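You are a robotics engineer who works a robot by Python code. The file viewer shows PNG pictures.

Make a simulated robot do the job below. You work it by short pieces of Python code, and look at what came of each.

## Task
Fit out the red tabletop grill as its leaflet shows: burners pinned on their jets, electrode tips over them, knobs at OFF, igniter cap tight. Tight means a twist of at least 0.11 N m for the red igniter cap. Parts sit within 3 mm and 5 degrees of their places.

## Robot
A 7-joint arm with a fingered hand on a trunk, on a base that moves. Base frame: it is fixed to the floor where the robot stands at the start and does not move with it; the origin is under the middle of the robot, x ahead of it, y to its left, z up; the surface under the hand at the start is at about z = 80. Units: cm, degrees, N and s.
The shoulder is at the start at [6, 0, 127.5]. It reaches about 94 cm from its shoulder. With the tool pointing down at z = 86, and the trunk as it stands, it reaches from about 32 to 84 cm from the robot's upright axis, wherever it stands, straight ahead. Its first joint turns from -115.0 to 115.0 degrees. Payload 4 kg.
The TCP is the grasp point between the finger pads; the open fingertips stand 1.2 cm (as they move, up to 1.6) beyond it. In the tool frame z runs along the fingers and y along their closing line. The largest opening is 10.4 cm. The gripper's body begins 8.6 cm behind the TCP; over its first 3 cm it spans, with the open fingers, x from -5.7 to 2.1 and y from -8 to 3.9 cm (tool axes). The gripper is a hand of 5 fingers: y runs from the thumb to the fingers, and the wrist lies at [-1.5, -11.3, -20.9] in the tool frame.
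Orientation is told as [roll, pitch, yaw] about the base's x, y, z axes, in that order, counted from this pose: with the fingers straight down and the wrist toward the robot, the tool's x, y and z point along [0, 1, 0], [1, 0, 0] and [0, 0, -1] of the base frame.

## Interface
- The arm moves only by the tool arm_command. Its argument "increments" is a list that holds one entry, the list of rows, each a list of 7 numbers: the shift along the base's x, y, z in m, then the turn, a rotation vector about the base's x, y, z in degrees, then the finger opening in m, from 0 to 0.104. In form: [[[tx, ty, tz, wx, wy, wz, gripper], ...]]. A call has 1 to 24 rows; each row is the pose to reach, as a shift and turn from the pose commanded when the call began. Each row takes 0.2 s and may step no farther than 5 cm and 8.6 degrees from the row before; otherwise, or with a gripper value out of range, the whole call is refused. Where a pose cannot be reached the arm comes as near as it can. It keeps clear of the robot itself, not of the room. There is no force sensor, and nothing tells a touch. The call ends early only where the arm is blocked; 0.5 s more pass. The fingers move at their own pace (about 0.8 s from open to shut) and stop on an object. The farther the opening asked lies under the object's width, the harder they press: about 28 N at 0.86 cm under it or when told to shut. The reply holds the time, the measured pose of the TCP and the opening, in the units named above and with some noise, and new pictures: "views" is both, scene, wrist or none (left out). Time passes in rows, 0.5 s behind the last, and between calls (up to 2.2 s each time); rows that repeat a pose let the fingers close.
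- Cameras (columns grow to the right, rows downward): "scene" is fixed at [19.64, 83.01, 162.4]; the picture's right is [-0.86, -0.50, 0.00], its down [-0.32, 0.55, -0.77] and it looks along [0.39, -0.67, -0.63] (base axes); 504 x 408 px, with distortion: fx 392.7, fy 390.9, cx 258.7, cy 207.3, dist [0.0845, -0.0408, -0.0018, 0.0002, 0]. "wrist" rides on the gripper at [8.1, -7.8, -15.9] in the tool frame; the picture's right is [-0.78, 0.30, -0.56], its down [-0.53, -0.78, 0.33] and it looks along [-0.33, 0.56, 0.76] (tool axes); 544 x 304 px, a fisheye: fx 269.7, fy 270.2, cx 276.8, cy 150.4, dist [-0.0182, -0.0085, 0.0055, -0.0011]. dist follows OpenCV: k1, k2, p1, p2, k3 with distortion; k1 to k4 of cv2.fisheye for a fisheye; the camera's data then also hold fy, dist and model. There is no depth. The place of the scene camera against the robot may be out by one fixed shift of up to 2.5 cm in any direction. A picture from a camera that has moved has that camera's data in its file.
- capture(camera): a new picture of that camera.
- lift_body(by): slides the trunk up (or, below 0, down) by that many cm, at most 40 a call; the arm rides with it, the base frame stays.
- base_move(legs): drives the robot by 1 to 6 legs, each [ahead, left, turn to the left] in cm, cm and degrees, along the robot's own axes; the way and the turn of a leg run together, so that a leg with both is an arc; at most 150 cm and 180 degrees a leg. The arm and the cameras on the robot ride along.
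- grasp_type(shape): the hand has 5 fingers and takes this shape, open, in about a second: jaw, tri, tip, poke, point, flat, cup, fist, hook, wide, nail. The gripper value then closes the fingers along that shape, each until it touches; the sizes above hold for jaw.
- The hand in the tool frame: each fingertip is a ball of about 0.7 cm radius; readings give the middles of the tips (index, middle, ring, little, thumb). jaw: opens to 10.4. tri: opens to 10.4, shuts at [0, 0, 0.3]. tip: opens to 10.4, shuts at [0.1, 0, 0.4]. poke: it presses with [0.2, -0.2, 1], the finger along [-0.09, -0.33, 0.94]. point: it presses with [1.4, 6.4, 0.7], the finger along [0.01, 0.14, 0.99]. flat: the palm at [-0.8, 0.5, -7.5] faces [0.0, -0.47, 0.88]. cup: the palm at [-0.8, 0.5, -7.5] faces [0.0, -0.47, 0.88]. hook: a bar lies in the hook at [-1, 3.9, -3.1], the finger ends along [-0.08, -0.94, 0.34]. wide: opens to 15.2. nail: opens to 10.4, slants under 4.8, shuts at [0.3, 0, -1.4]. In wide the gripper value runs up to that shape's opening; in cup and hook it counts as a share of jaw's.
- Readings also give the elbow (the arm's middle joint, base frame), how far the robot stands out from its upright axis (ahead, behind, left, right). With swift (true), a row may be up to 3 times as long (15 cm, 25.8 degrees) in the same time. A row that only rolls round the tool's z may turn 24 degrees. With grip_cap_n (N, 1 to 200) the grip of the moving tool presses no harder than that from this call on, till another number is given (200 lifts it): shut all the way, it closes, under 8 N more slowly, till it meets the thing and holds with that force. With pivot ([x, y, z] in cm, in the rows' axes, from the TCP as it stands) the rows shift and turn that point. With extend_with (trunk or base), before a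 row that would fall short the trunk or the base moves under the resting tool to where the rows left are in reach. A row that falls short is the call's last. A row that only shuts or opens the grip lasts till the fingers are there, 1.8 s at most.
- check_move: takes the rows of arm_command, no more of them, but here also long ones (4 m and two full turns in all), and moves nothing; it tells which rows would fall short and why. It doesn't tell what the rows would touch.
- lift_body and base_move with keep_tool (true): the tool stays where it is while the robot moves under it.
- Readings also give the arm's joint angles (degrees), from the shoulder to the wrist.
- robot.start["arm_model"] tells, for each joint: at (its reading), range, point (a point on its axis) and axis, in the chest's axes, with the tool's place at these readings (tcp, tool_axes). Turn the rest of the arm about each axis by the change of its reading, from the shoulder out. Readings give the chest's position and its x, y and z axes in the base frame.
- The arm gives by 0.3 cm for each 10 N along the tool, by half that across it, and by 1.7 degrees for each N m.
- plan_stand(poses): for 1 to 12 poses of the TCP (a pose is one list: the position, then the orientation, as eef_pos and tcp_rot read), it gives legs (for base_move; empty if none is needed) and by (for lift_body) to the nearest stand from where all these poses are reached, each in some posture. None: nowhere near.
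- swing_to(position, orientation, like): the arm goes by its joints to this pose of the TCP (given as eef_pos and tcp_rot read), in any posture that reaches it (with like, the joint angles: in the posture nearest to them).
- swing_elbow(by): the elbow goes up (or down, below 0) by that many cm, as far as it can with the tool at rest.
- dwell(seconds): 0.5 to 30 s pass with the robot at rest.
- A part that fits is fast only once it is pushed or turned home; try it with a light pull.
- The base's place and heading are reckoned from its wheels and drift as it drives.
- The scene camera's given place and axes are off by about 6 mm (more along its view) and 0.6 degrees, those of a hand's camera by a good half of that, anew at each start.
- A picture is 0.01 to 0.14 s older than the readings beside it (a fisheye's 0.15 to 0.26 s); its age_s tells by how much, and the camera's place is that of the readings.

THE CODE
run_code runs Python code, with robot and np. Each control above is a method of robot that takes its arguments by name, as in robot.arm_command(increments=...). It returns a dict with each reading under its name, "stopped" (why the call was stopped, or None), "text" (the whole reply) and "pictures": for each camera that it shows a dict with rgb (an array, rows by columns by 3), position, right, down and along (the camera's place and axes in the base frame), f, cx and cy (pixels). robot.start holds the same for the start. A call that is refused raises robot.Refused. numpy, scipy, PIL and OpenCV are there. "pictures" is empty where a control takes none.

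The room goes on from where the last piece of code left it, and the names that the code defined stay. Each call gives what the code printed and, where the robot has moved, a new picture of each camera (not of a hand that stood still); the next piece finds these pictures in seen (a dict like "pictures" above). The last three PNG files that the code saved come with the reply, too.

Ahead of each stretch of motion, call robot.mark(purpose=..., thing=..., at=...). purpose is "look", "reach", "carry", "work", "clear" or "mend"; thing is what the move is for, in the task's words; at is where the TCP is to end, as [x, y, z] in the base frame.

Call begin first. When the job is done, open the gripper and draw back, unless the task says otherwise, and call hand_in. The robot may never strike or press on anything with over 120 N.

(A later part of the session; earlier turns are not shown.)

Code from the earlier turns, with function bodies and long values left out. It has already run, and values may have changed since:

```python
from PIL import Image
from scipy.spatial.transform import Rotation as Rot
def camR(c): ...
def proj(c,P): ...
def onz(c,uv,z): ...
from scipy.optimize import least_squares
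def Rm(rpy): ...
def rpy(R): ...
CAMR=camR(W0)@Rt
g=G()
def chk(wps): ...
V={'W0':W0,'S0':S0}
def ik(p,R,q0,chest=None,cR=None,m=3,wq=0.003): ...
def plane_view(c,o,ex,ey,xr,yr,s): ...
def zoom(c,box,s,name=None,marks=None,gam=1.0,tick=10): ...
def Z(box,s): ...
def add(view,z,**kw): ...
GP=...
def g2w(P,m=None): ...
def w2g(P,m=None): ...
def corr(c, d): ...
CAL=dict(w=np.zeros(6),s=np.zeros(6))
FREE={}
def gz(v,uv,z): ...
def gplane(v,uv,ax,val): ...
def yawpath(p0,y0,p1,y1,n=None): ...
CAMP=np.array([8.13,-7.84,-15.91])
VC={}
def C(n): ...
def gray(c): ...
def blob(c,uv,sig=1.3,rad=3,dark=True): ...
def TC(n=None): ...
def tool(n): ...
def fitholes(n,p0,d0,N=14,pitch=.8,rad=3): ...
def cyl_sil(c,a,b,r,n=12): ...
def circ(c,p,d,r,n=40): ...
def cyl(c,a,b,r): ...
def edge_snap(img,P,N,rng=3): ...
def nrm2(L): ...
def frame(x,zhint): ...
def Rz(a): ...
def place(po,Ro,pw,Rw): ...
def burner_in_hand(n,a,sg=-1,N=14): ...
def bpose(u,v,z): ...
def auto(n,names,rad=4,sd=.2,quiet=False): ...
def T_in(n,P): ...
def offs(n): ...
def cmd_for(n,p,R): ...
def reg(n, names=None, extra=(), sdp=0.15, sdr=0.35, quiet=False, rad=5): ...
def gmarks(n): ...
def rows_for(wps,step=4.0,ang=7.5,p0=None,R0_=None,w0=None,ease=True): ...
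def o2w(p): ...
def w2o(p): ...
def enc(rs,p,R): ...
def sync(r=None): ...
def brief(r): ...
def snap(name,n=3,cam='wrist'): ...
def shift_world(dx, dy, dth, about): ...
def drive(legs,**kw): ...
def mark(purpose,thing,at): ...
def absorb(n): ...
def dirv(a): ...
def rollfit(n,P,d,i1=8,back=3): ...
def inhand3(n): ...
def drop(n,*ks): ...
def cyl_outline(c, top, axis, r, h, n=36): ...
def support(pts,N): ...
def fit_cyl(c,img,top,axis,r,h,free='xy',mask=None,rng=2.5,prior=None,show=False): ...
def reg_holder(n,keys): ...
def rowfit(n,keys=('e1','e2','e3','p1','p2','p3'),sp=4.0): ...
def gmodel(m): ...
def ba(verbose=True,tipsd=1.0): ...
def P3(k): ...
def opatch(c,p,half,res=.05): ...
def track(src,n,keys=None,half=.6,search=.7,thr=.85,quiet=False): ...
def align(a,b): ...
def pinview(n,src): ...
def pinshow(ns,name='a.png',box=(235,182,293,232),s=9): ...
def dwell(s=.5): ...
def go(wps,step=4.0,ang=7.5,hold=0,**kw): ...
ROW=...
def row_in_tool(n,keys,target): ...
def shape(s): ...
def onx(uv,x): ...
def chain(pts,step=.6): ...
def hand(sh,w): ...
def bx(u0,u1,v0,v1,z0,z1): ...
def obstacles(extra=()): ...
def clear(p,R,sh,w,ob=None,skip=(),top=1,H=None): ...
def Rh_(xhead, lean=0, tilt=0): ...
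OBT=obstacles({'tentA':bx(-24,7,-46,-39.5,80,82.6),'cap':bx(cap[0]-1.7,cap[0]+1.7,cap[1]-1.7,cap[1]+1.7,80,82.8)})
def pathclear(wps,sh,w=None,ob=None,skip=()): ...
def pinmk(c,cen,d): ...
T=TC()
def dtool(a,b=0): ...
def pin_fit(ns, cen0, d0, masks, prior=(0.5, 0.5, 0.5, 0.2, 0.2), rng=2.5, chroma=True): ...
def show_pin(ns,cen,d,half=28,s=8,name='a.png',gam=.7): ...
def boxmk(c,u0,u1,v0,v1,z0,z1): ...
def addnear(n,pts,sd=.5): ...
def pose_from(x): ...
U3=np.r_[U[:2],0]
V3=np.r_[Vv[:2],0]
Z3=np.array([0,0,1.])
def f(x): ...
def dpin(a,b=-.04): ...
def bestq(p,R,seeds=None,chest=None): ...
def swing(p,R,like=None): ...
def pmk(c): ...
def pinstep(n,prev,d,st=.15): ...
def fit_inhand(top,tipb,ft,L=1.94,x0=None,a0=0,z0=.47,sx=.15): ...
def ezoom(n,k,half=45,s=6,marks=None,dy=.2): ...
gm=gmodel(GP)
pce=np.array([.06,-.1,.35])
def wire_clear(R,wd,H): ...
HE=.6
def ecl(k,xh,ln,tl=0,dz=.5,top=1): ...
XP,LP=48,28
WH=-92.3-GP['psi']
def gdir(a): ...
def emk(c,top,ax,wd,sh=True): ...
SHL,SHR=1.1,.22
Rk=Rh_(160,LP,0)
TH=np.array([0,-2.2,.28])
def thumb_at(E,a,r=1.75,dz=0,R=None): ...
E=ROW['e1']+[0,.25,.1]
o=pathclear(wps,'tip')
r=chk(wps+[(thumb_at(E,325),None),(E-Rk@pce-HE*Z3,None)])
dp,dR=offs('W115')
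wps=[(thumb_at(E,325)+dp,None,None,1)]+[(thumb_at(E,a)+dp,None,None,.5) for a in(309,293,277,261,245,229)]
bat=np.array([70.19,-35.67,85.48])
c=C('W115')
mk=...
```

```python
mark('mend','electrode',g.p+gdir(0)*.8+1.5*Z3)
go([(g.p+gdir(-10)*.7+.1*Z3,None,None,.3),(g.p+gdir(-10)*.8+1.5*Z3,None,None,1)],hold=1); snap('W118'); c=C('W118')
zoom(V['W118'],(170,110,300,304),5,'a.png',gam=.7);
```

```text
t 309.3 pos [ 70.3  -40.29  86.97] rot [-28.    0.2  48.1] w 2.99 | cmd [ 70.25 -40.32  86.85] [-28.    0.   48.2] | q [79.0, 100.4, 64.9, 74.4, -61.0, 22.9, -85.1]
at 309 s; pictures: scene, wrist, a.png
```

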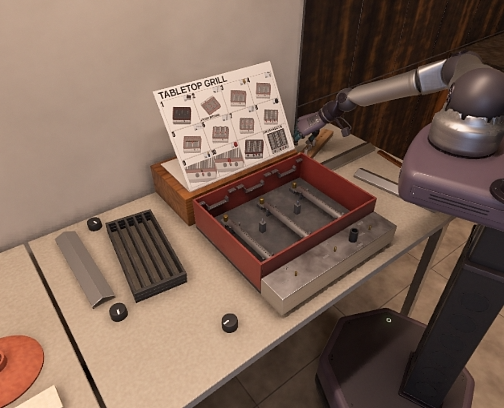

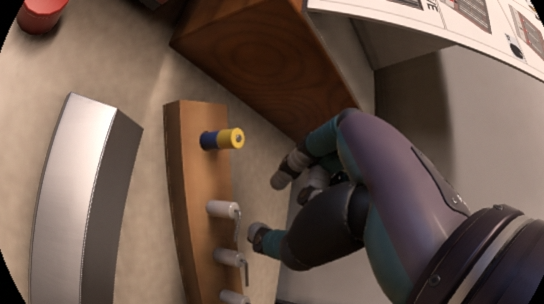

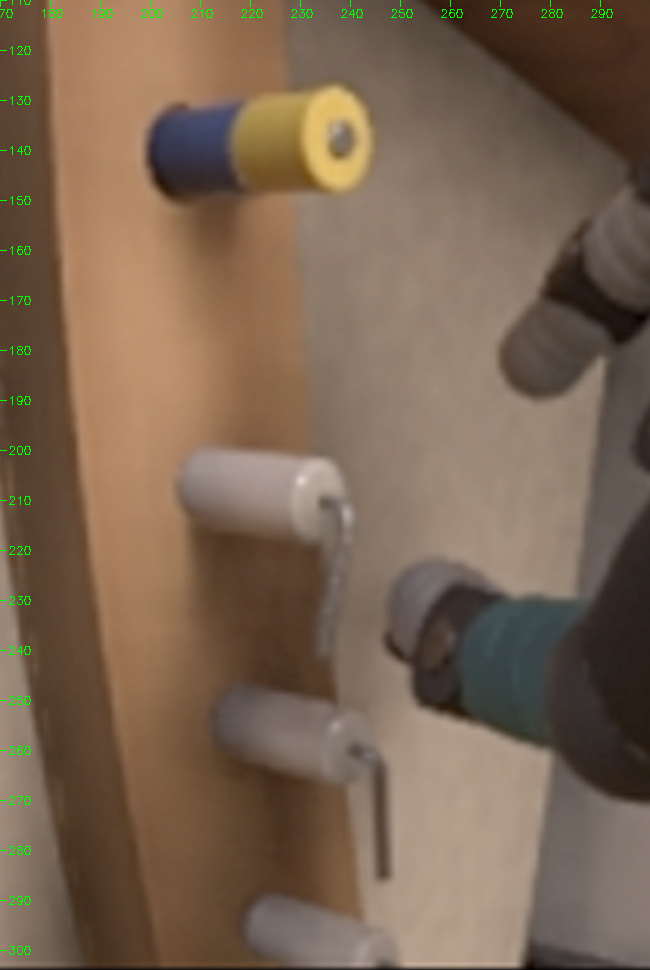

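```python
def etop(n,uv,z=84.75,rng=2.5):
    c=C(n); t0=onz(c,uv,z); t,a,E_,rms=fit_cyl(c,V[n]['rgb'],t0,[0,0,-1],.57,2.4,rng=rng); return proj(c,t),rms
c=C('W118'); o1=etop('W118',(233.5,210)); o2=etop('W118',(239.8,259.8)); print(o1,o2)
for z in(84.65,84.75,84.85):
    a=onz(c,o1[0],z); b=onz(c,o2[0],z); bt=onz(c,(237.3,137.8),z+.8); print(z,a,b,np.linalg.norm(a-b),bt,np.linalg.norm((bt-a)[:2]),np.degrees(np.arctan2(*(b-bt)[1::-1])))
c=C('W115'); q1=etop('W115',(223.8,215)); q2=etop('W115',(228,266.8))
for z in(84.65,84.75,84.85):
    a=onz(c,q1[0],z); b=onz(c,q2[0],z); bt=onz(c,(228.5,144.2),z+.8); print(z,a,b,np.linalg.norm(a-b),bt,np.linalg.norm((bt-a)[:2]),np.degrees(np.arctan2(*(b-bt)[1::-1])))
c=C('W118'); a=onz(c,o1[0],84.75); t=onz(c,(234.8,241.3),85.17); print(np.linalg.norm((t-a)[:2]),np.degrees(np.arctan2(*(t-a)[1::-1]))-GP['psi']+360)
b=onz(c,o2[0],84.75); t=onz(c,(246.5,285.5),85.17); print(np.linalg.norm((t-b)[:2]),np.degrees(np.arctan2(*(t-b)[1::-1]))-GP['psi']+360)
```

```text
(array([233.663, 209.676]), np.float64(0.7113874626031816)) (array([240.462, 259.658]), np.float64(0.7925347906750821))
84.65 [ 68.777 -40.286  84.65 ] [ 68.98  -44.381  84.65 ] 4.100271201353232 [ 68.805 -35.118  85.45 ] 5.168441574243183 -88.91552798653977
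84.75 [ 68.664 -40.251  84.75 ] [ 68.865 -44.314  84.75 ] 4.068254002711004 [ 68.684 -35.123  85.55 ] 5.127686317962574 -88.86825166646992
84.85 [ 68.55  -40.216  84.85 ] [ 68.75  -44.247  84.85 ] 4.036236804068783 [ 68.562 -35.129  85.65 ] 5.0869424391647895 -88.82022307639303
84.65 [ 70.048 -40.748  84.65 ] [ 69.871 -44.797  84.65 ] 4.05296924421202 [ 70.196 -35.716  85.45 ] 5.034473107149112 -92.04809187760516
84.75 [ 69.943 -40.712  84.75 ] [ 69.767 -44.73   84.75 ] 4.021952494206076 [ 70.083 -35.718  85.55 ] 4.995583660550864 -92.00404768281793
84.85 [ 69.837 -40.676  84.85 ] [ 69.663 -44.663  84.85 ] 3.9909357442001334 [ 69.969 -35.721  85.65 ] 4.956703990045496 -91.9593148355799
2.267692094706918 274.2813202583986
2.1688315368356483 288.4007485022499
at 309 s; pictures: none, as the robot has not moved
```

```python
E1=np.array([68.6,-40.23,84.78]); rowd=np.r_[dirv(-88.9),0]
ROW.update(e1=E1.copy(),e2=E1+4*rowd,e3=E1+8*rowd); BAT=E1-5*rowd+[0,0,.8]
ch=np.array(g.last['chest position'])
for xp in(45,50):
  Rk=Rh_(274-(90-xp),LP,0); p=E1-HE*Z3-Rk@pce
  for dz in(0,-8,-14): print(xp,dz,bestq(p,Rk,chest=ch+[0,0,dz],seeds=[[40,105,-20,30,-130,-100,-7],[75,100,60,40,-60,50,-150],[40,105,-20,30,40,100,170],[60,100,40,30,-180,-100,-7]]))
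r=chk([(p,Rk)])
```

```text
45 0 (-7, array([  44.,  109.,  -12.,    2., -134.,  -99.,    5.]))
45 -8 (19, array([  41.,   91.,  -11.,   27., -136.,  -96.,   -0.]))
45 -14 (18, array([  41.,   82.,  -11.,   34., -137.,  -97.,    0.]))
50 0 (-23, array([  43.,  110.,  -14.,    1., -134., -101.,    2.]))
50 -8 (14, array([  41.,   95.,  -13.,   19., -136., -101.,   -1.]))
50 -14 (13, array([  40.,   85.,  -12.,   29., -137., -102.,   -2.]))
would fall short: row 1 (row 1: the arm is stretched; short by 0.4 cm and 10.0 degrees; the last pose is in reach with the trunk moved by -5.0 cm; with extend_with the robot looks for a place from which the rows are in reach)
fingertips at the last pose, as now bent (base frame): [[67.5, -38.3, 84.2], [67.5, -41.3, 89.1], [68.5, -41.0, 90.6], [69.1, -40.8, 91.7], [69.8, -42.1, 84.2]]
at 309 s; pictures: scene, wrist
```

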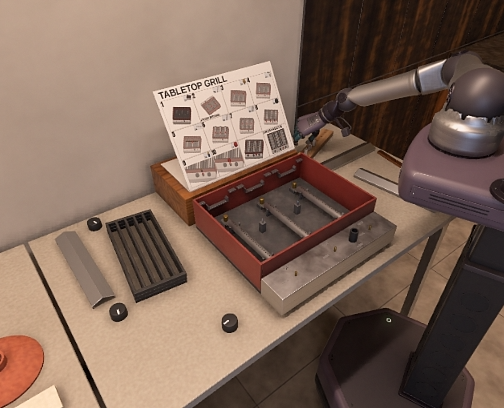

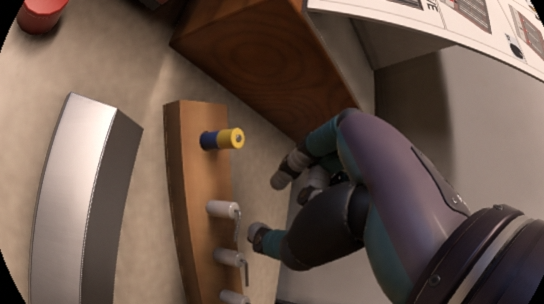

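```python
def lift(by,**kw):
    p,R=g.p.copy(),g.R.copy(); r=robot.lift_body(by=by,**kw); g.last=r
    if kw.get('keep_tool') and not r['stopped']: sync(r)
    else: sync(r)
    print(r['stopped'],r['chest position']); brief(r); return r
Rp=Rh_(47,LP,0); pR=g2w(gm['sockR'])+(2.4-HE)*Z3-Rp@pce
print(bestq(pR,Rp,chest=ch+[0,0,-8]))
mark('reach','electrode',E1-HE*Z3)
lift(-8,keep_tool=True)
Rk=Rh_(231,LP,0); pk=E1-HE*Z3-Rk@pce
wps=[(E1+2.4*Z3,Rh_(195,LP,0),2.6),(pk+2.4*Z3,Rk,2.4)]
r=chk(wps+[(pk,None)])
```

```text
(22, array([-82.,  85., -54., 130.,  56.,  37.,  42.]))
None [12.76, -8.26, 120.09]
t 311.3 pos [ 70.27 -40.21  86.98] rot [-28.2   0.2  48.1] w 3.0 | cmd [ 70.27 -40.21  86.98] [-28.2   0.2  48.1] | q [80.6, 89.9, 66.4, 81.6, -58.9, 25.3, -78.3] 
every row is in reach
fingertips at the last pose, as now bent (base frame): [[67.6, -38.2, 84.1], [67.5, -41.3, 89.0], [68.5, -41.0, 90.5], [69.1, -40.8, 91.6], [69.7, -42.2, 84.2]]
at 311 s; pictures: scene, wrist
```

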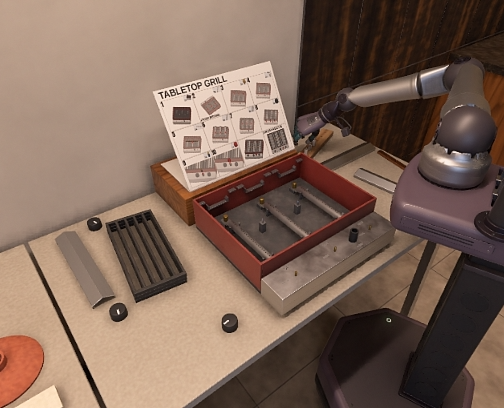

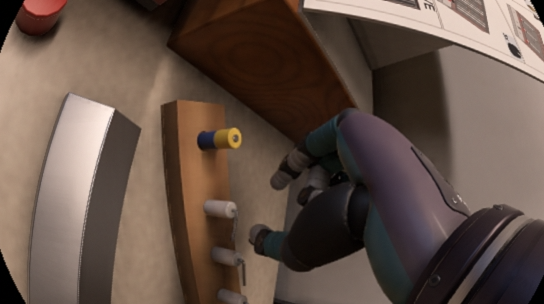

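```python
go(wps,hold=1); snap('W119'); c=C('W119'); print(g.last['elbow'],np.array(g.last['fingertips'])[[0,4]])
mk=emk(c,ROW['e1'],-Z3,gdir(274),False)+sum([emk(c,ROW[e],-Z3,gdir(291),False) for e in('e2','e3')],[])+cyl(c,BAT,BAT-3.2*Z3,.7)
zoom(V['W119'],(130,110,330,304),5,'a.png',gam=.8,marks=mk);
```

```text
t 314.5 pos [ 68.49 -40.34  86.92] rot [-27.7  -0.3 119.2] w 2.52 | cmd [ 68.45 -40.2   86.92] [-28.    0.  119.2] | q [57.9, 99.6, 80.2, 28.4, -46.3, 98.7, -159.6] 
[37.01, -37.73, 114.33] [[ 0.08  2.01  0.43]
 [-0.12 -2.    0.36]]
at 315 s; pictures: scene, wrist, a.png
```

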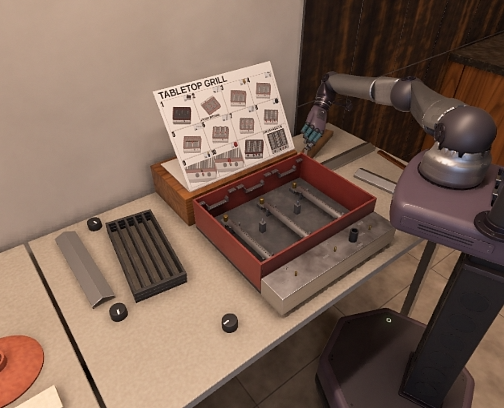

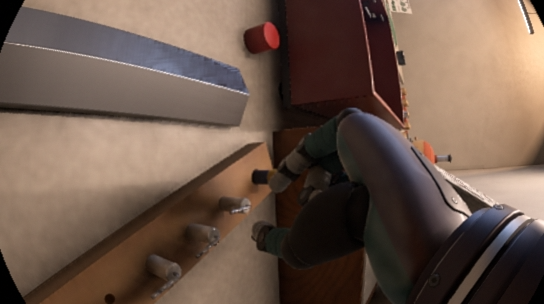

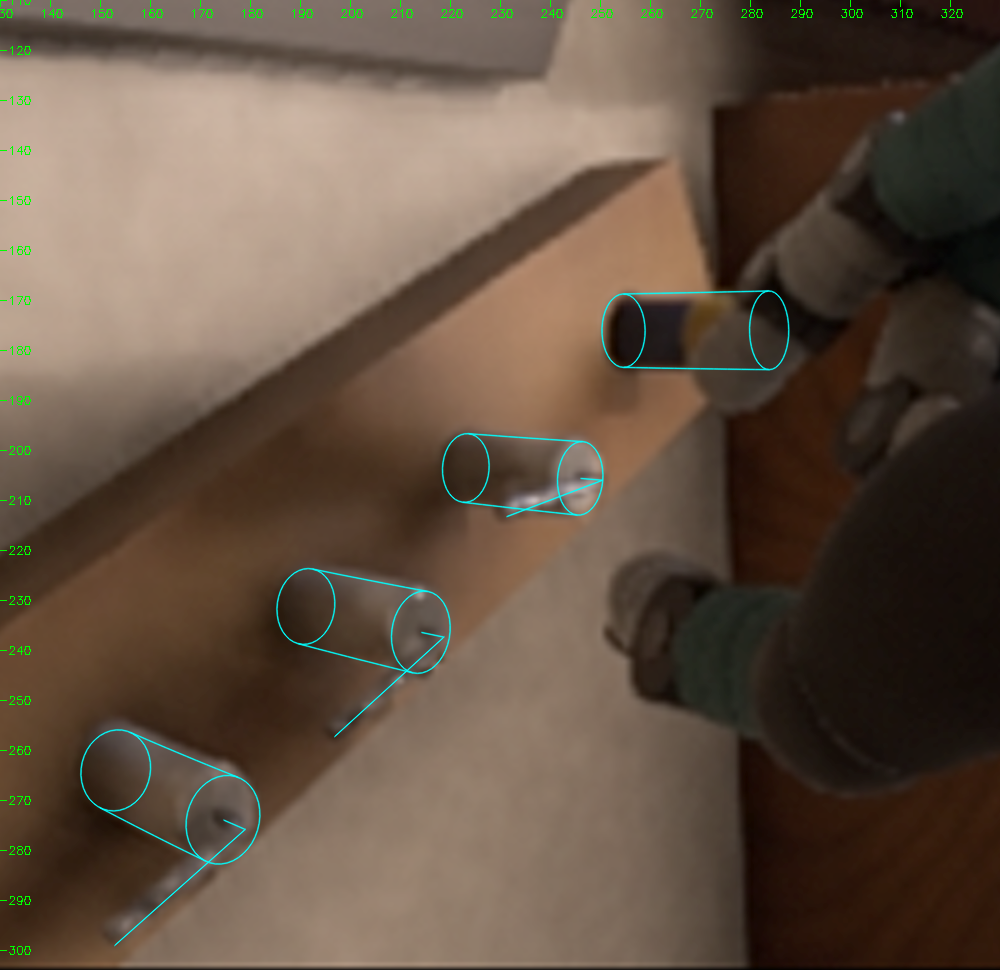

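```python
def row_in_tool(n,keys,target,sr=.7,extra=()):
    c=corr(V[n],CAL['w']); ob=[]
    for k in keys:
        t,a,E_,rms=fit_cyl(c,V[n]['rgb'],ROW[k],[0,0,-1],.57,2.4,rng=3); ob.append(proj(c,t))
    PP=[ROW[k] for k in keys]+[e[0] for e in extra]; ob2=np.array(ob+[e[1] for e in extra])
    P=lambda x:np.array([Rz(x[3])@(q-ROW[target])+ROW[target]+x[:3] for q in PP])
    r=least_squares(lambda x:np.r_[(proj(c,P(x))-ob2).ravel()/.4,x[2]/.15,x[3]/sr],np.zeros(4)); R=camR(V[n]).T@CAMR; p=V[n]['position']-R@CAMP
    t=onz(c,ob[keys.index(target)],ROW[target][2]+r.x[2]); print(n,'row shift',r.x.round(2),'res',(r.fun*.4).round(1),'top in tool',((t-p)@R).round(2)); return (t-p)@R,r.x
t,x=row_in_tool('W119',['e1','e2','e3'],'e1')
axt=Rk.T@(-Z3); want=pce-HE*axt; print(want,axt)
d_=g.R@(t-want); print(d_)
go([(g.p+d_*[1,1,0]+[0,0,-1.0],None,2.2,1),(g.p+d_,None,2.1,.6)],hold=1); snap('W120')
t,x=row_in_tool('W120',['e1','e2','e3'],'e1'); ft=np.array(g.last['fingertips']); print(ft[[0,4]])
wdt=Rk.T@gdir(274)
zoom(V['W120'],(215,170,305,245),11,'a.png',gam=.6,marks=emk(T,want,axt,wdt,False));
```

```text
W119 row shift [-0.02  0.01 -0.04 -0.46] res [ 0.  -0.1 -0.   0.1  0.   0.  -0.1 -0.3] top in tool [ 1.11 -0.17  2.07]
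[-0.222 -0.1   -0.18 ] [0.469 0.    0.883]
[-0.07  -0.118 -2.61 ]
t 316.3 pos [ 68.36 -40.31  84.29] rot [-27.7  -0.4 119.2] w 2.22 | cmd [ 68.38 -40.32  84.31] [-28.    0.  119.2] | q [55.8, 102.0, 79.3, 24.0, -46.3, 98.5, -162.7] 
W120 row shift [-0.15  0.08 -0.17 -0.21] res [ 0.4 -0.  -0.3 -0.1  0.1  0.1 -0.4 -0.1] top in tool [-0.15 -0.04 -0.15]
[[-0.04  1.79  0.41]
 [-0.04 -1.86  0.28]]
at 316 s; pictures: scene, wrist, a.png
```

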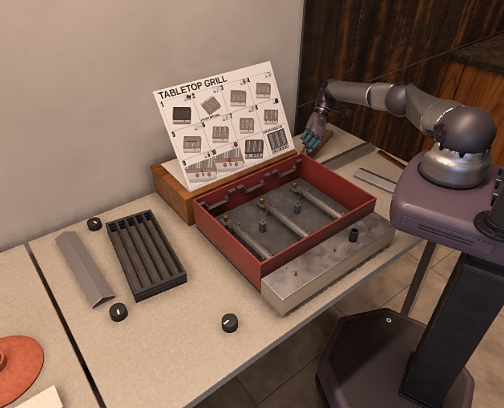

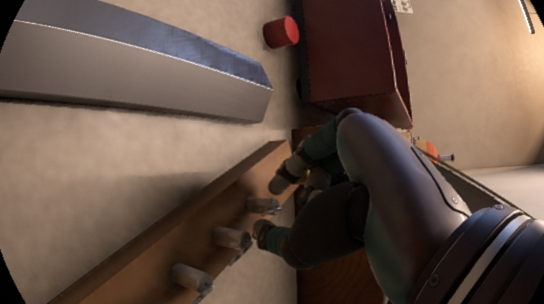

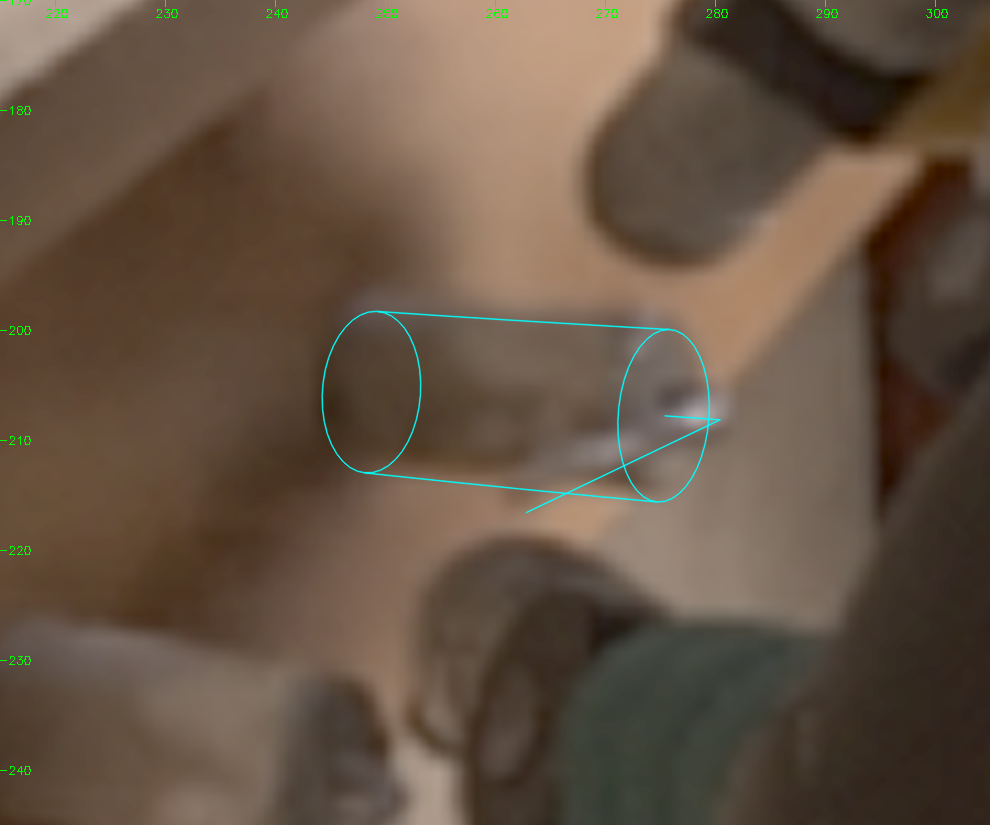

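```python
go([(g.p+g.R@np.array([.07,.03,-.04]),None,1.7,.3)]); snap('W121'); t,x=row_in_tool('W121',['e1','e2','e3'],'e1')
go([(None,None,0)],grip_cap_n=3.5); snap('W122'); print(np.array(g.last['fingertips'])[[0,4]])
mark('carry','electrode',g2w(gm['sockR'])+1.8*Z3)
go([(g.p+1.4*Z3,None,None,.45),(g.p+3.2*Z3,None,None,1.)],hold=1); snap('W123'); print(np.array(g.last['fingertips'])[[0,4]])
Image.fromarray(np.vstack([zoom(V[n],(220,188,295,228),13,gam=.55,marks=emk(T,t,axt,wdt)) for n in('W122','W123')])).save('a.png')
```

```text
t 318.1 pos [ 68.33 -40.23  84.34] rot [-27.7  -0.4 119.2] w 1.44 | cmd [ 68.3  -40.33  84.31] [-28.    0.  119.2] | q [56.2, 101.9, 79.2, 24.6, -46.3, 98.3, -162.5] 
W121 row shift [-0.23 -0.09 -0.08  0.22] res [ 0.1  0.3 -0.  -0.6 -0.   0.3 -0.2  0.1] top in tool [-0.15 -0.12 -0.36]
t 319.0 pos [ 68.32 -40.21  84.32] rot [-27.7  -0.4 119.2] w 1.5 | cmd [ 68.3  -40.33  84.31] [-28.    0.  119.2] | q [56.2, 101.9, 79.2, 24.6, -46.3, 98.3, -162.5] 
[[ 0.11  1.04  0.31]
 [ 0.   -1.26  0.23]]
t 321.0 pos [ 68.4  -40.31  87.45] rot [-27.7  -0.4 119.2] w 1.52 | cmd [ 68.3  -40.33  87.51] [-28.    0.  119.2] | q [58.4, 100.1, 82.8, 28.9, -48.7, 99.3, -158.9] 
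[[ 0.11  1.04  0.31]
 [ 0.   -1.26  0.23]]
at 321 s; pictures: scene, wrist, a.png
```

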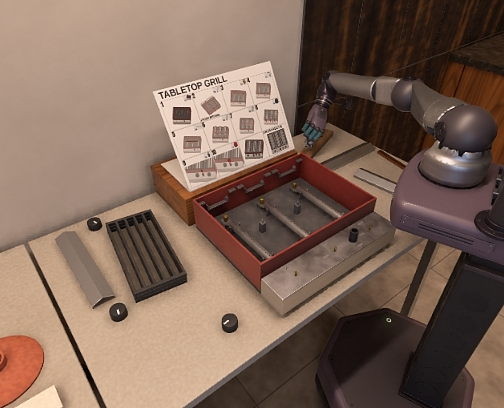

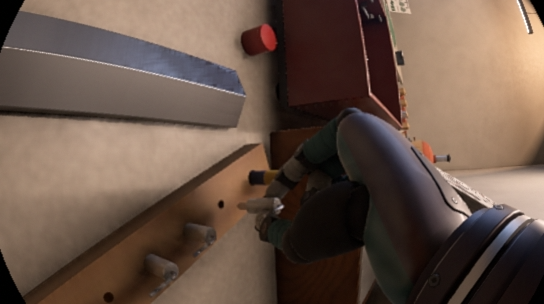

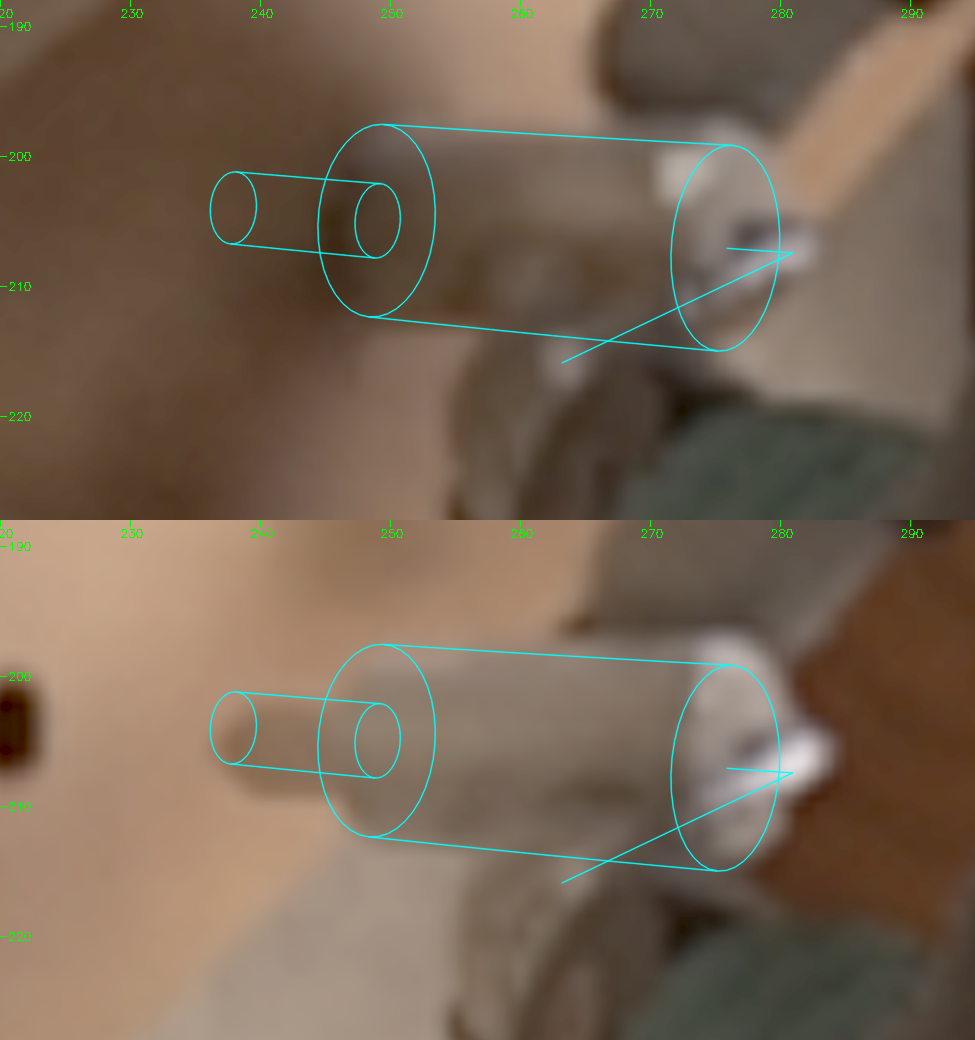

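```python
SHL,SHR=1.15,.26
sR=g2w(gm['sockR']); Rp=Rh_(48,LP,0); pR=sR+(2.4-HE+SHL+1.6)*Z3-Rp@pce+np.array([.15,-.15,-.05])
wps=[([66,-38,93],Rh_(208,24,0),None,3),([62,-31,97],Rh_(155,12,0),None),([57,-22,98],Rh_(100,12,0),None),([46,-12,97.5],Rh_(56,22,0),None),(pR+5*Z3+1.0*U3+1.0*V3,Rh_(52,LP,0),None,3),(pR,Rp,None,2)]
o=pathclear(wps,'tip',1.15); print([float(round(a[0][0],1)) for a in o][-16:])
r=chk(wps[:-1]+[(pR-2.2*Z3,Rh_(53,LP,0))])
```

```text
min clear 0.84 ('ring', 'right') row 52 of 53
[4.5, 4.6, 4.7, 4.8, 4.9, 5.1, 5.3, 5.5, 5.7, 4.7, 3.7, 3.0, 2.2, 1.4, 1.0, 0.8]
every row is in reach
fingertips at the last pose, as now bent (base frame): [[40.1, -12.4, 86.5], [41.0, -10.2, 91.9], [39.9, -10.6, 93.4], [39.1, -10.9, 94.4], [38.8, -10.4, 86.6]]
at 321 s; pictures: scene, wrist
```

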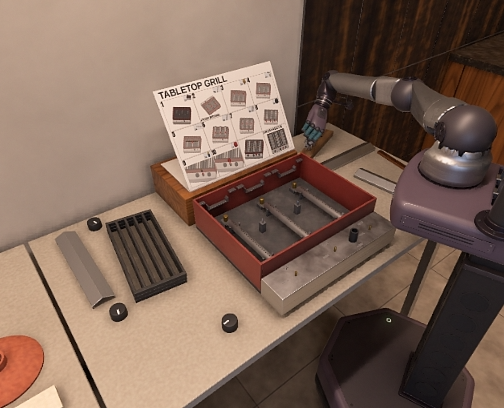

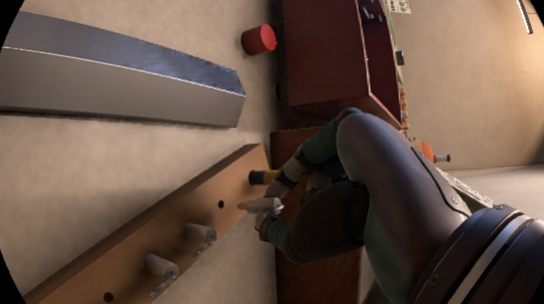

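```python
go(wps,hold=1); snap('W124'); print(np.array(g.last['fingertips'])[[0,4]],g.last['elbow'])
zoom(V['W124'],(0,0,544,304),2,'b.png',gam=.7,marks=gmarks('W124'),tick=0)
zoom(V['W124'],(205,180,295,235),12,'a.png',gam=.55,marks=[circ(C('W124'),sR,Z3,.3),circ(C('W124'),sR,Z3,.9)]);
```

```text
t 325.1 pos [ 58.4  -24.24  97.83] rot [-11.5  -0.4   2. ] w 1.52 | cmd [ 58.25 -24.25  97.75] [-12.    0.    1.9] | q [32.2, 30.1, 7.1, 126.9, -21.1, -15.6, -11.0] 
t 329.0 pos [ 39.43 -11.42  89.02] rot [-27.7  -0.3 -63.9] w 1.52 | cmd [ 39.52 -11.43  89.04] [-28.    0.  -63.8] | q [-87.6, 88.5, -61.9, 132.5, 61.5, 44.9, 33.6] 
[[ 0.11  1.04  0.31]
 [ 0.   -1.26  0.23]] [20.12, 26.56, 121.01]
at 329 s; pictures: scene, wrist, b.png, a.png
```

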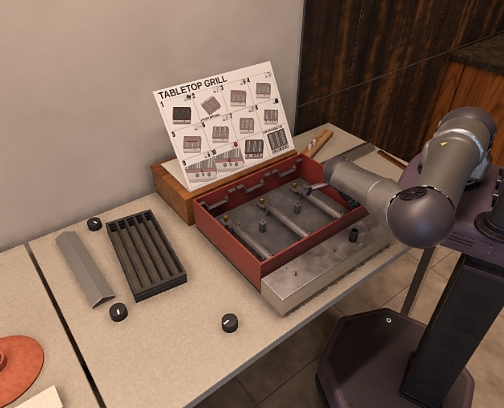

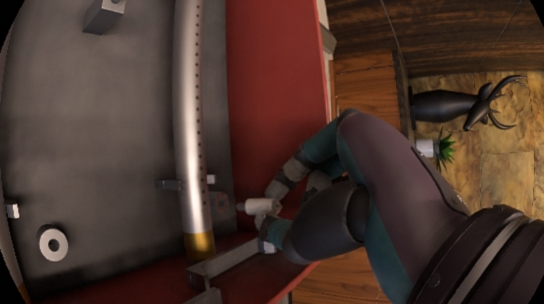

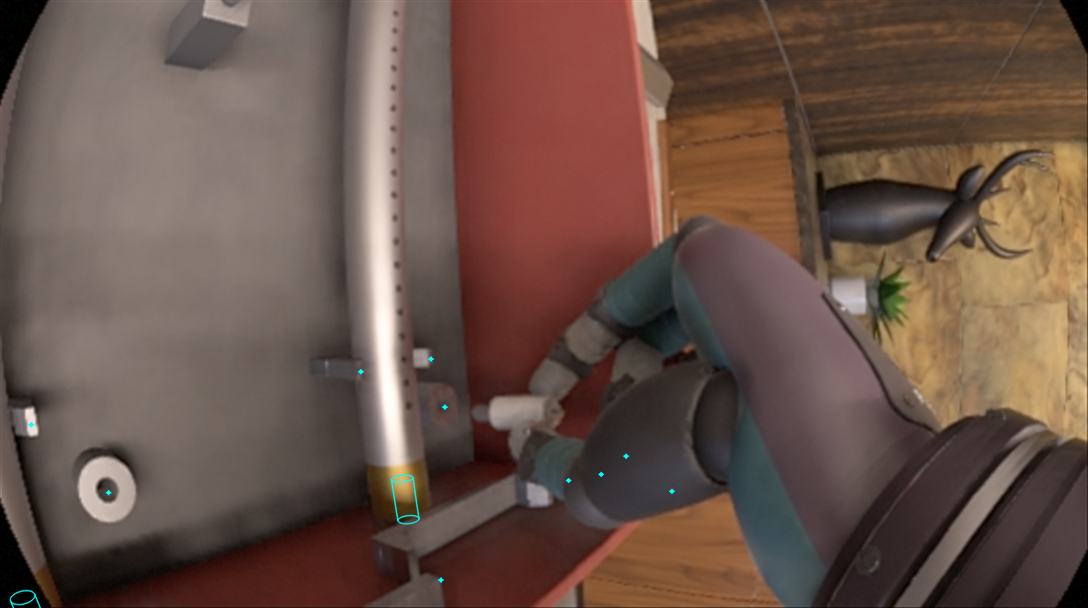

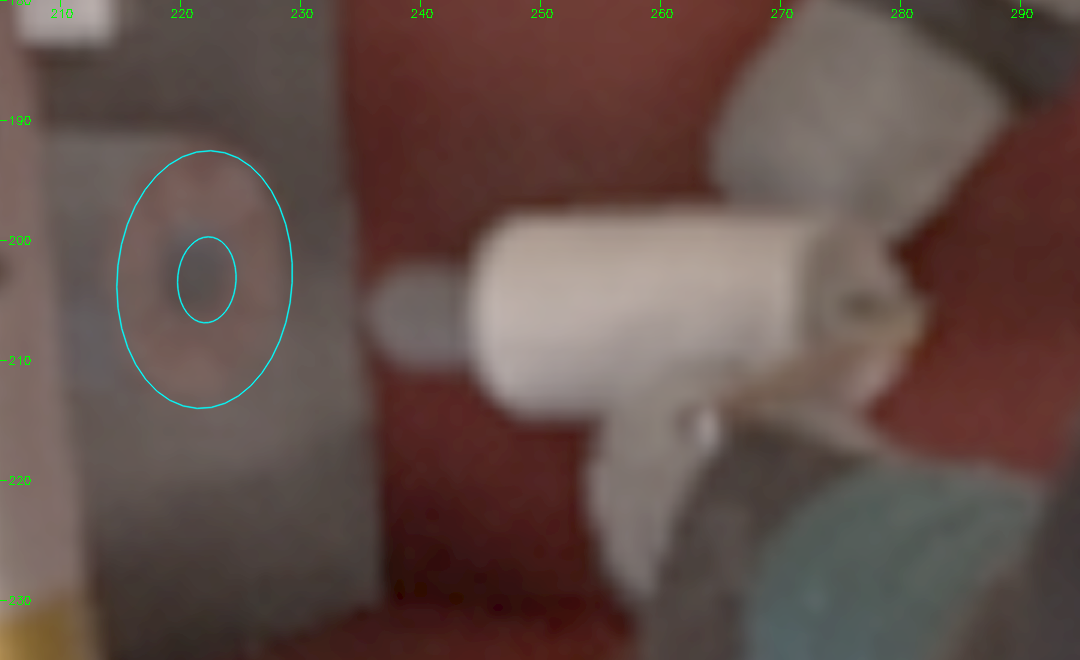

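```python
ER,SHR=.6,.3
def emk(c,top,ax,wd,sh=True):
    top=np.array(top,float); ax=np.array(ax,float); kn=top-ax*.42
    m=cyl(c,top,top+2.4*ax,ER)+[proj(c,np.array([top,kn,kn+2.25*np.array(wd)]))]
    return m+(cyl(c,top+2.4*ax,top+(2.4+SHL-SHR)*ax,SHR)+[circ(c,top+(2.4+SHL-SHR)*ax,top+(2.4+SHL-SHR)*ax-c['position'],SHR)] if sh else [])
def efit(top,bot,tipb,wtip,ft,a0,top0,sa=2.5):
    m=(ft[0]+ft[4])/2
    def un_(x):
        ax=dpin(x[3],x[4]); e1=np.cross([0,1,0],ax); e1/=np.linalg.norm(e1); e2=np.cross(ax,e1); w=np.radians(x[5]); return x[:3],ax,e1*np.cos(w)-e2*np.sin(w)
    def f(x):
        t,ax,wd=un_(x); q=t+((m-t)@ax)*ax; e1=np.cross([0,1,0],ax); e1/=np.linalg.norm(e1)
        return np.r_[(proj(T,t)-top)/.4,(proj(T,t+2.4*ax)-bot)/.5,(proj(T,t+(2.4+x[6]-SHR)*ax)-tipb)/.5,(proj(T,t-.42*ax+2.2*wd)-wtip)/.5,(q[1]-m[1])/.05,((q-m)@e1)/.08,((t-top0)@ax)/.1,(x[3]-a0)/sa,(x[6]-SHL)/.1]
    r=least_squares(f,np.r_[top0,a0,0,43,SHL]); print(r.x.round(2),r.fun.round(1)); return un_(r.x)+(r.x[6],)
ft=np.array(g.last['fingertips'])
et,ea,ew,sl=efit((276.2,205.6),(248.8,206.4),(239.6,206.3),(263.5,215.7),ft,28,np.array([-.18,-.1,-.3]))
zoom(V['W124'],(228,188,290,226),16,'a.png',gam=.55,marks=emk(T,et,ea,ew))
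mk=gmarks('W124'); zoom(V['W124'],(0,150,240,304),4.8,'b.png',gam=.6,marks=mk+[circ(C('W124'),g2w(gm[k]),Z3,r_) for k in('sockM','sockR') for r_ in(.35,.95)]);
```

```text
[-0.12 -0.03 -0.32 25.44 -0.06 45.96  1.22] [-1.3  0.9  0.5 -0.2  0.4 -0.   0.9 -0.2  0.8  1.2  0.  -1.   0.7]
at 329 s; pictures: a.png, b.png
```

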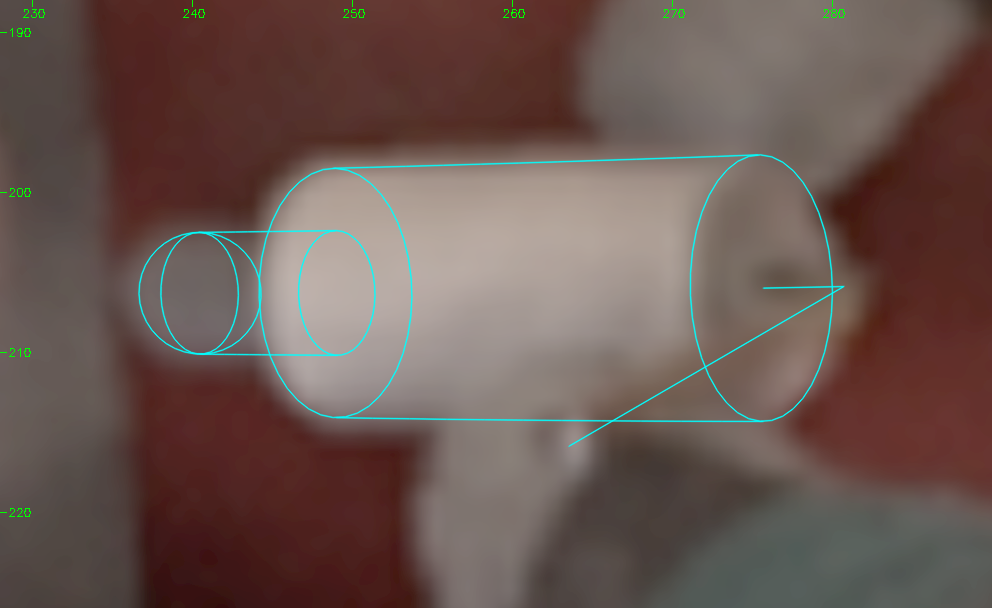

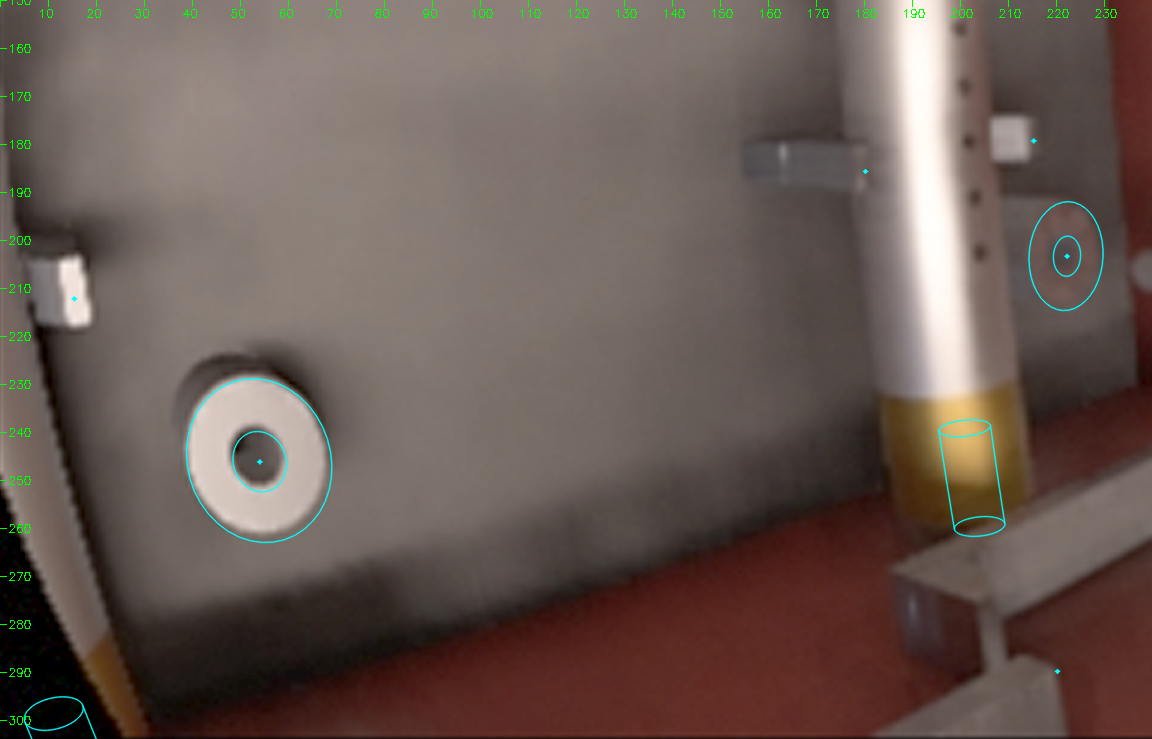

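```python
et,ea,ew,sl=efit((276.0,205.6),(249.3,206.4),(240.0,206.3),(263.5,215.7),ft,27,np.array([-.18,-.1,-.3]),sa=2); SHL=1.2
addnear('W124',[(53.2,244.9,.3),(221.5,203.0,.5),(15.5,210.5),(179.3,184.8),(213.7,178.6),(219.7,289.5,.8)]); reg('W124')
def epose(k,dz,et,ea,ew,wh=90,keep=0.):
    Rw=frame(gdir(wh),-Z3); Ro=frame(ew,ea); R=Rw@Ro.T
    return g2w(gm['sock'+k])+dz*Z3-R@(et+2.4*ea),R
p,R=epose('R',SHL+.35,et,ea,ew); print(rpy(R),np.degrees(np.arctan2(R[1,0],R[0,0]))-GP['psi'])
for dz in(1.55,.6,0): print(dz,clear(epose('R',dz,et,ea,ew)[0],R,'tip',1.15,OBT,top=5))
```

```text
[-0.13 -0.03 -0.32 25.03 -0.06 46.08  1.21] [-0.7  0.9 -0.1 -0.2  0.3  0.   0.6 -0.1  0.9  1.1 -0.  -1.   0.6]
W124 reg [ 0.01  0.05 -0.05  0.07  0.17 -0.12] res {'sockM': [0.1, -0.0], 'sockR': [-0.2, -0.1], 'fMr': [-0.5, 0.2], 'fRl': [0.1, 0.1], 'fRr': [0.7, 0.2], 'gFR1': [-0.6, -0.8]} offs [ 0.19 -0.15 -0.17] [ 0.3   0.16 -0.21]
[-25.027  -3.319 -67.912] 42.36984769820053
1.55 [(('ring', 'right'), 0.26), (('thumb', 'tlFR'), 0.62), (('thumb', 'tpFR1'), 0.74), (('middle', 'right'), 1.01), (('little', 'right'), 1.03)]
0.6 [(('ring', 'right'), 0.25), (('little', 'right'), 0.35), (('thumb', 'tlFR'), 0.48), (('thumb', 'tpFR1'), 0.87), (('thumb', 'burnR'), 0.96)]
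0 [(('little', 'right'), 0.18), (('ring', 'right'), 0.25), (('thumb', 'tlFR'), 0.41), (('thumb', 'burnR'), 0.57), (('little', 'glFR1'), 0.77)]
at 329 s; pictures: none, as the robot has not moved
```

```python
R0=R.copy(); R=R0@Rot.from_euler('y',-1.5,degrees=True).as_matrix(); R=Rz(1)@R; print(rpy(R),R@ea,np.degrees(np.arctan2(*(R@ew)[1::-1]))-GP['psi'])
etip=et+(2.4+SHL)*ea; p=sR+.35*Z3-R@etip; print(clear(p,R,'tip',1.15,OBT,top=3))
p_,R_=cmd_for('W124',p,R); go([(p_,R_,None,.7)],hold=1); snap('W125'); VC['W125']=VC['W124'].copy(); print(np.array(g.last['fingertips'])[[0,4]])
track('W124','W125'); reg('W125'); p,R=tool('W125'); print('tip',w2g(p+R@etip),gm['sockR'])
def eshow(n,k,box=(222,188,290,226),s=14):
    Image.fromarray(np.vstack([zoom(V[n],box,s,gam=.55,marks=m) for m in(None,emk(T,et,ea,ew)+[circ(C(n),g2w(gm['sock'+k]),Z3,r_) for r_ in(.35,.9)])])).save('a.png')
eshow('W125','R')
```

```text
[-0.564  1.387  0.906] [-0.024 -0.01  -1.   ] 90.92293055023063
[(('ring', 'right'), 0.43), (('thumb', 'tlFR'), 0.66), (('thumb', 'tpFR1'), 0.79)]
t 331.3 pos [ 39.47 -11.46  87.71] rot [-26.6  -3.1 -67.2] w 1.52 | cmd [ 39.5  -11.42  87.64] [-0.3  1.5  0.7] | q [-88.2, 91.6, -59.8, 130.5, 62.0, 46.1, 40.3] 
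[[ 0.11  1.04  0.31]
 [ 0.   -1.26  0.23]]
tracked {'sockM': 0.98, 'fRl': 0.98, 'fRr': 0.99}
W125 reg [ 0.06  0.12 -0.02 -0.13  0.2  -0.09] res {'sockM': [0.0, -0.0], 'fRl': [-0.4, 0.2], 'fRr': [0.4, -0.1]} offs [ 0.12 -0.1  -0.19] [ 0.1  -0.27 -0.08]
tip [-11.913 -17.611  84.573] (np.float64(-11.97803384898615), np.float64(-17.59402700452664), np.float64(84.19888941701394))
at 331 s; pictures: scene, wrist, a.png
```

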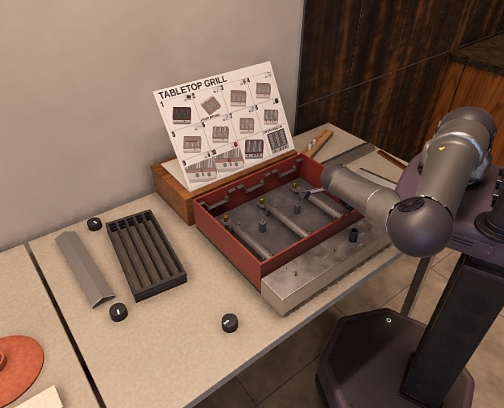

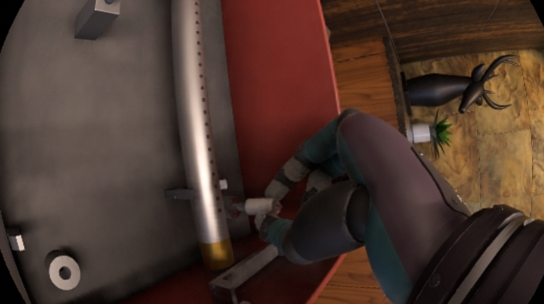

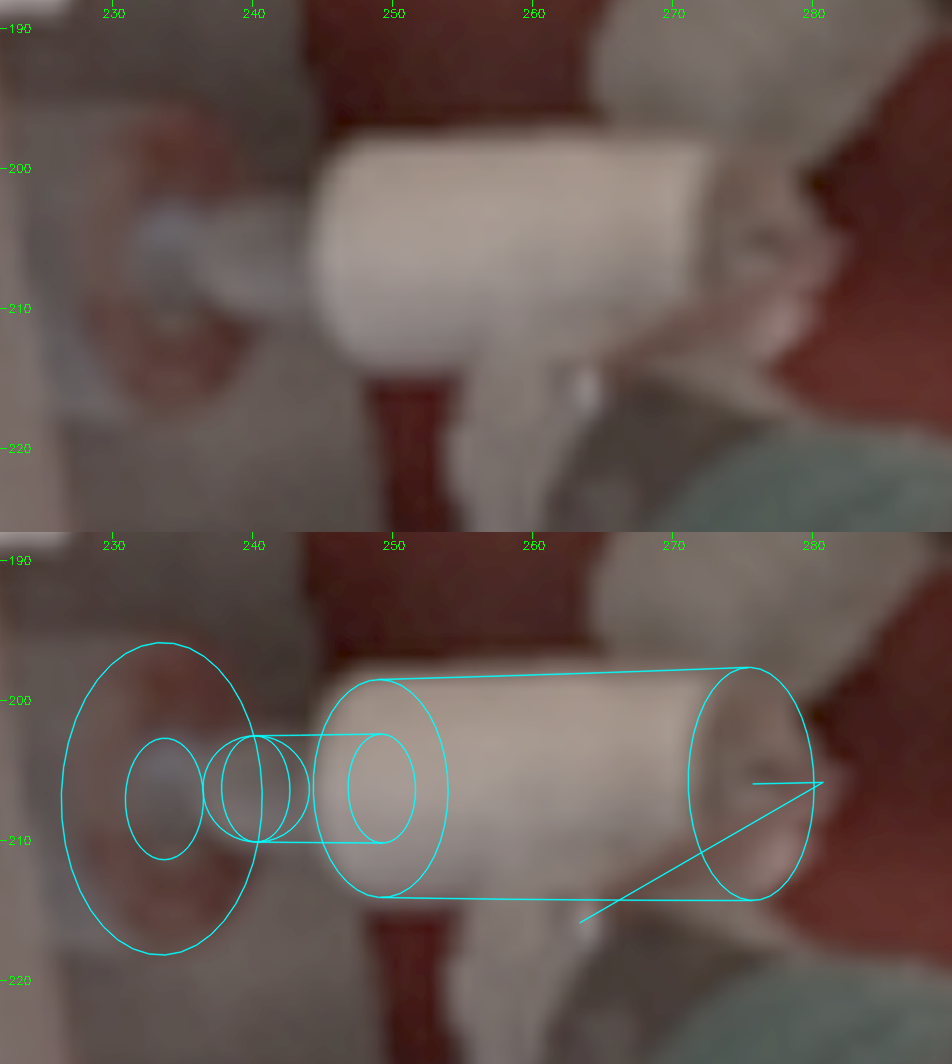

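```python
R0=np.array([[0,1,0],[1,0,0],[0,0,-1.]]); print(rpy(g.R),g.last['tcp_rot'],np.abs(Rm(rpy(g.R))-g.R).max())
def estep(n,prev,d,k,st=.15,**kw):
    go([(g.p+d,None,None,st)],hold=1,**kw); snap(n); VC[n]=VC[prev].copy(); print(np.array(g.last['fingertips'])[[0,4]].tolist())
    track(prev,n,quiet=True); reg(n); p,R=tool(n); print('tip',w2g(p+R@(et+(2.4+SHL)*ea))-gm['sock'+k]); eshow(n,k)
estep('W126','W125',-.05*U3-.55*Z3,'R',.2)
```

```text
[-26.554  -2.984 -67.118] [-26.6, -3.1, -67.3] 1.1102230246251565e-16
t 332.6 pos [ 39.49 -11.37  87.13] rot [-26.5  -3.  -67. ] w 1.52 | cmd [ 39.45 -11.4   87.09] [-26.6  -3.  -67.1] | q [-88.5, 92.6, -59.3, 130.1, 63.1, 46.3, 40.2] 
[[0.11, 1.04, 0.31], [0.0, -1.26, 0.23]]
W126 reg [-0.01  0.02 -0.03 -0.06  0.09  0.05] res {'sockM': [0.0, -0.0], 'fRl': [-0.3, 0.1], 'fRr': [0.3, -0.1]} offs [ 0.13 -0.09 -0.13] [ 0.09 -0.08 -0.08]
tip [ 0.013 -0.033 -0.235]
at 333 s; pictures: scene, wrist, a.png
```

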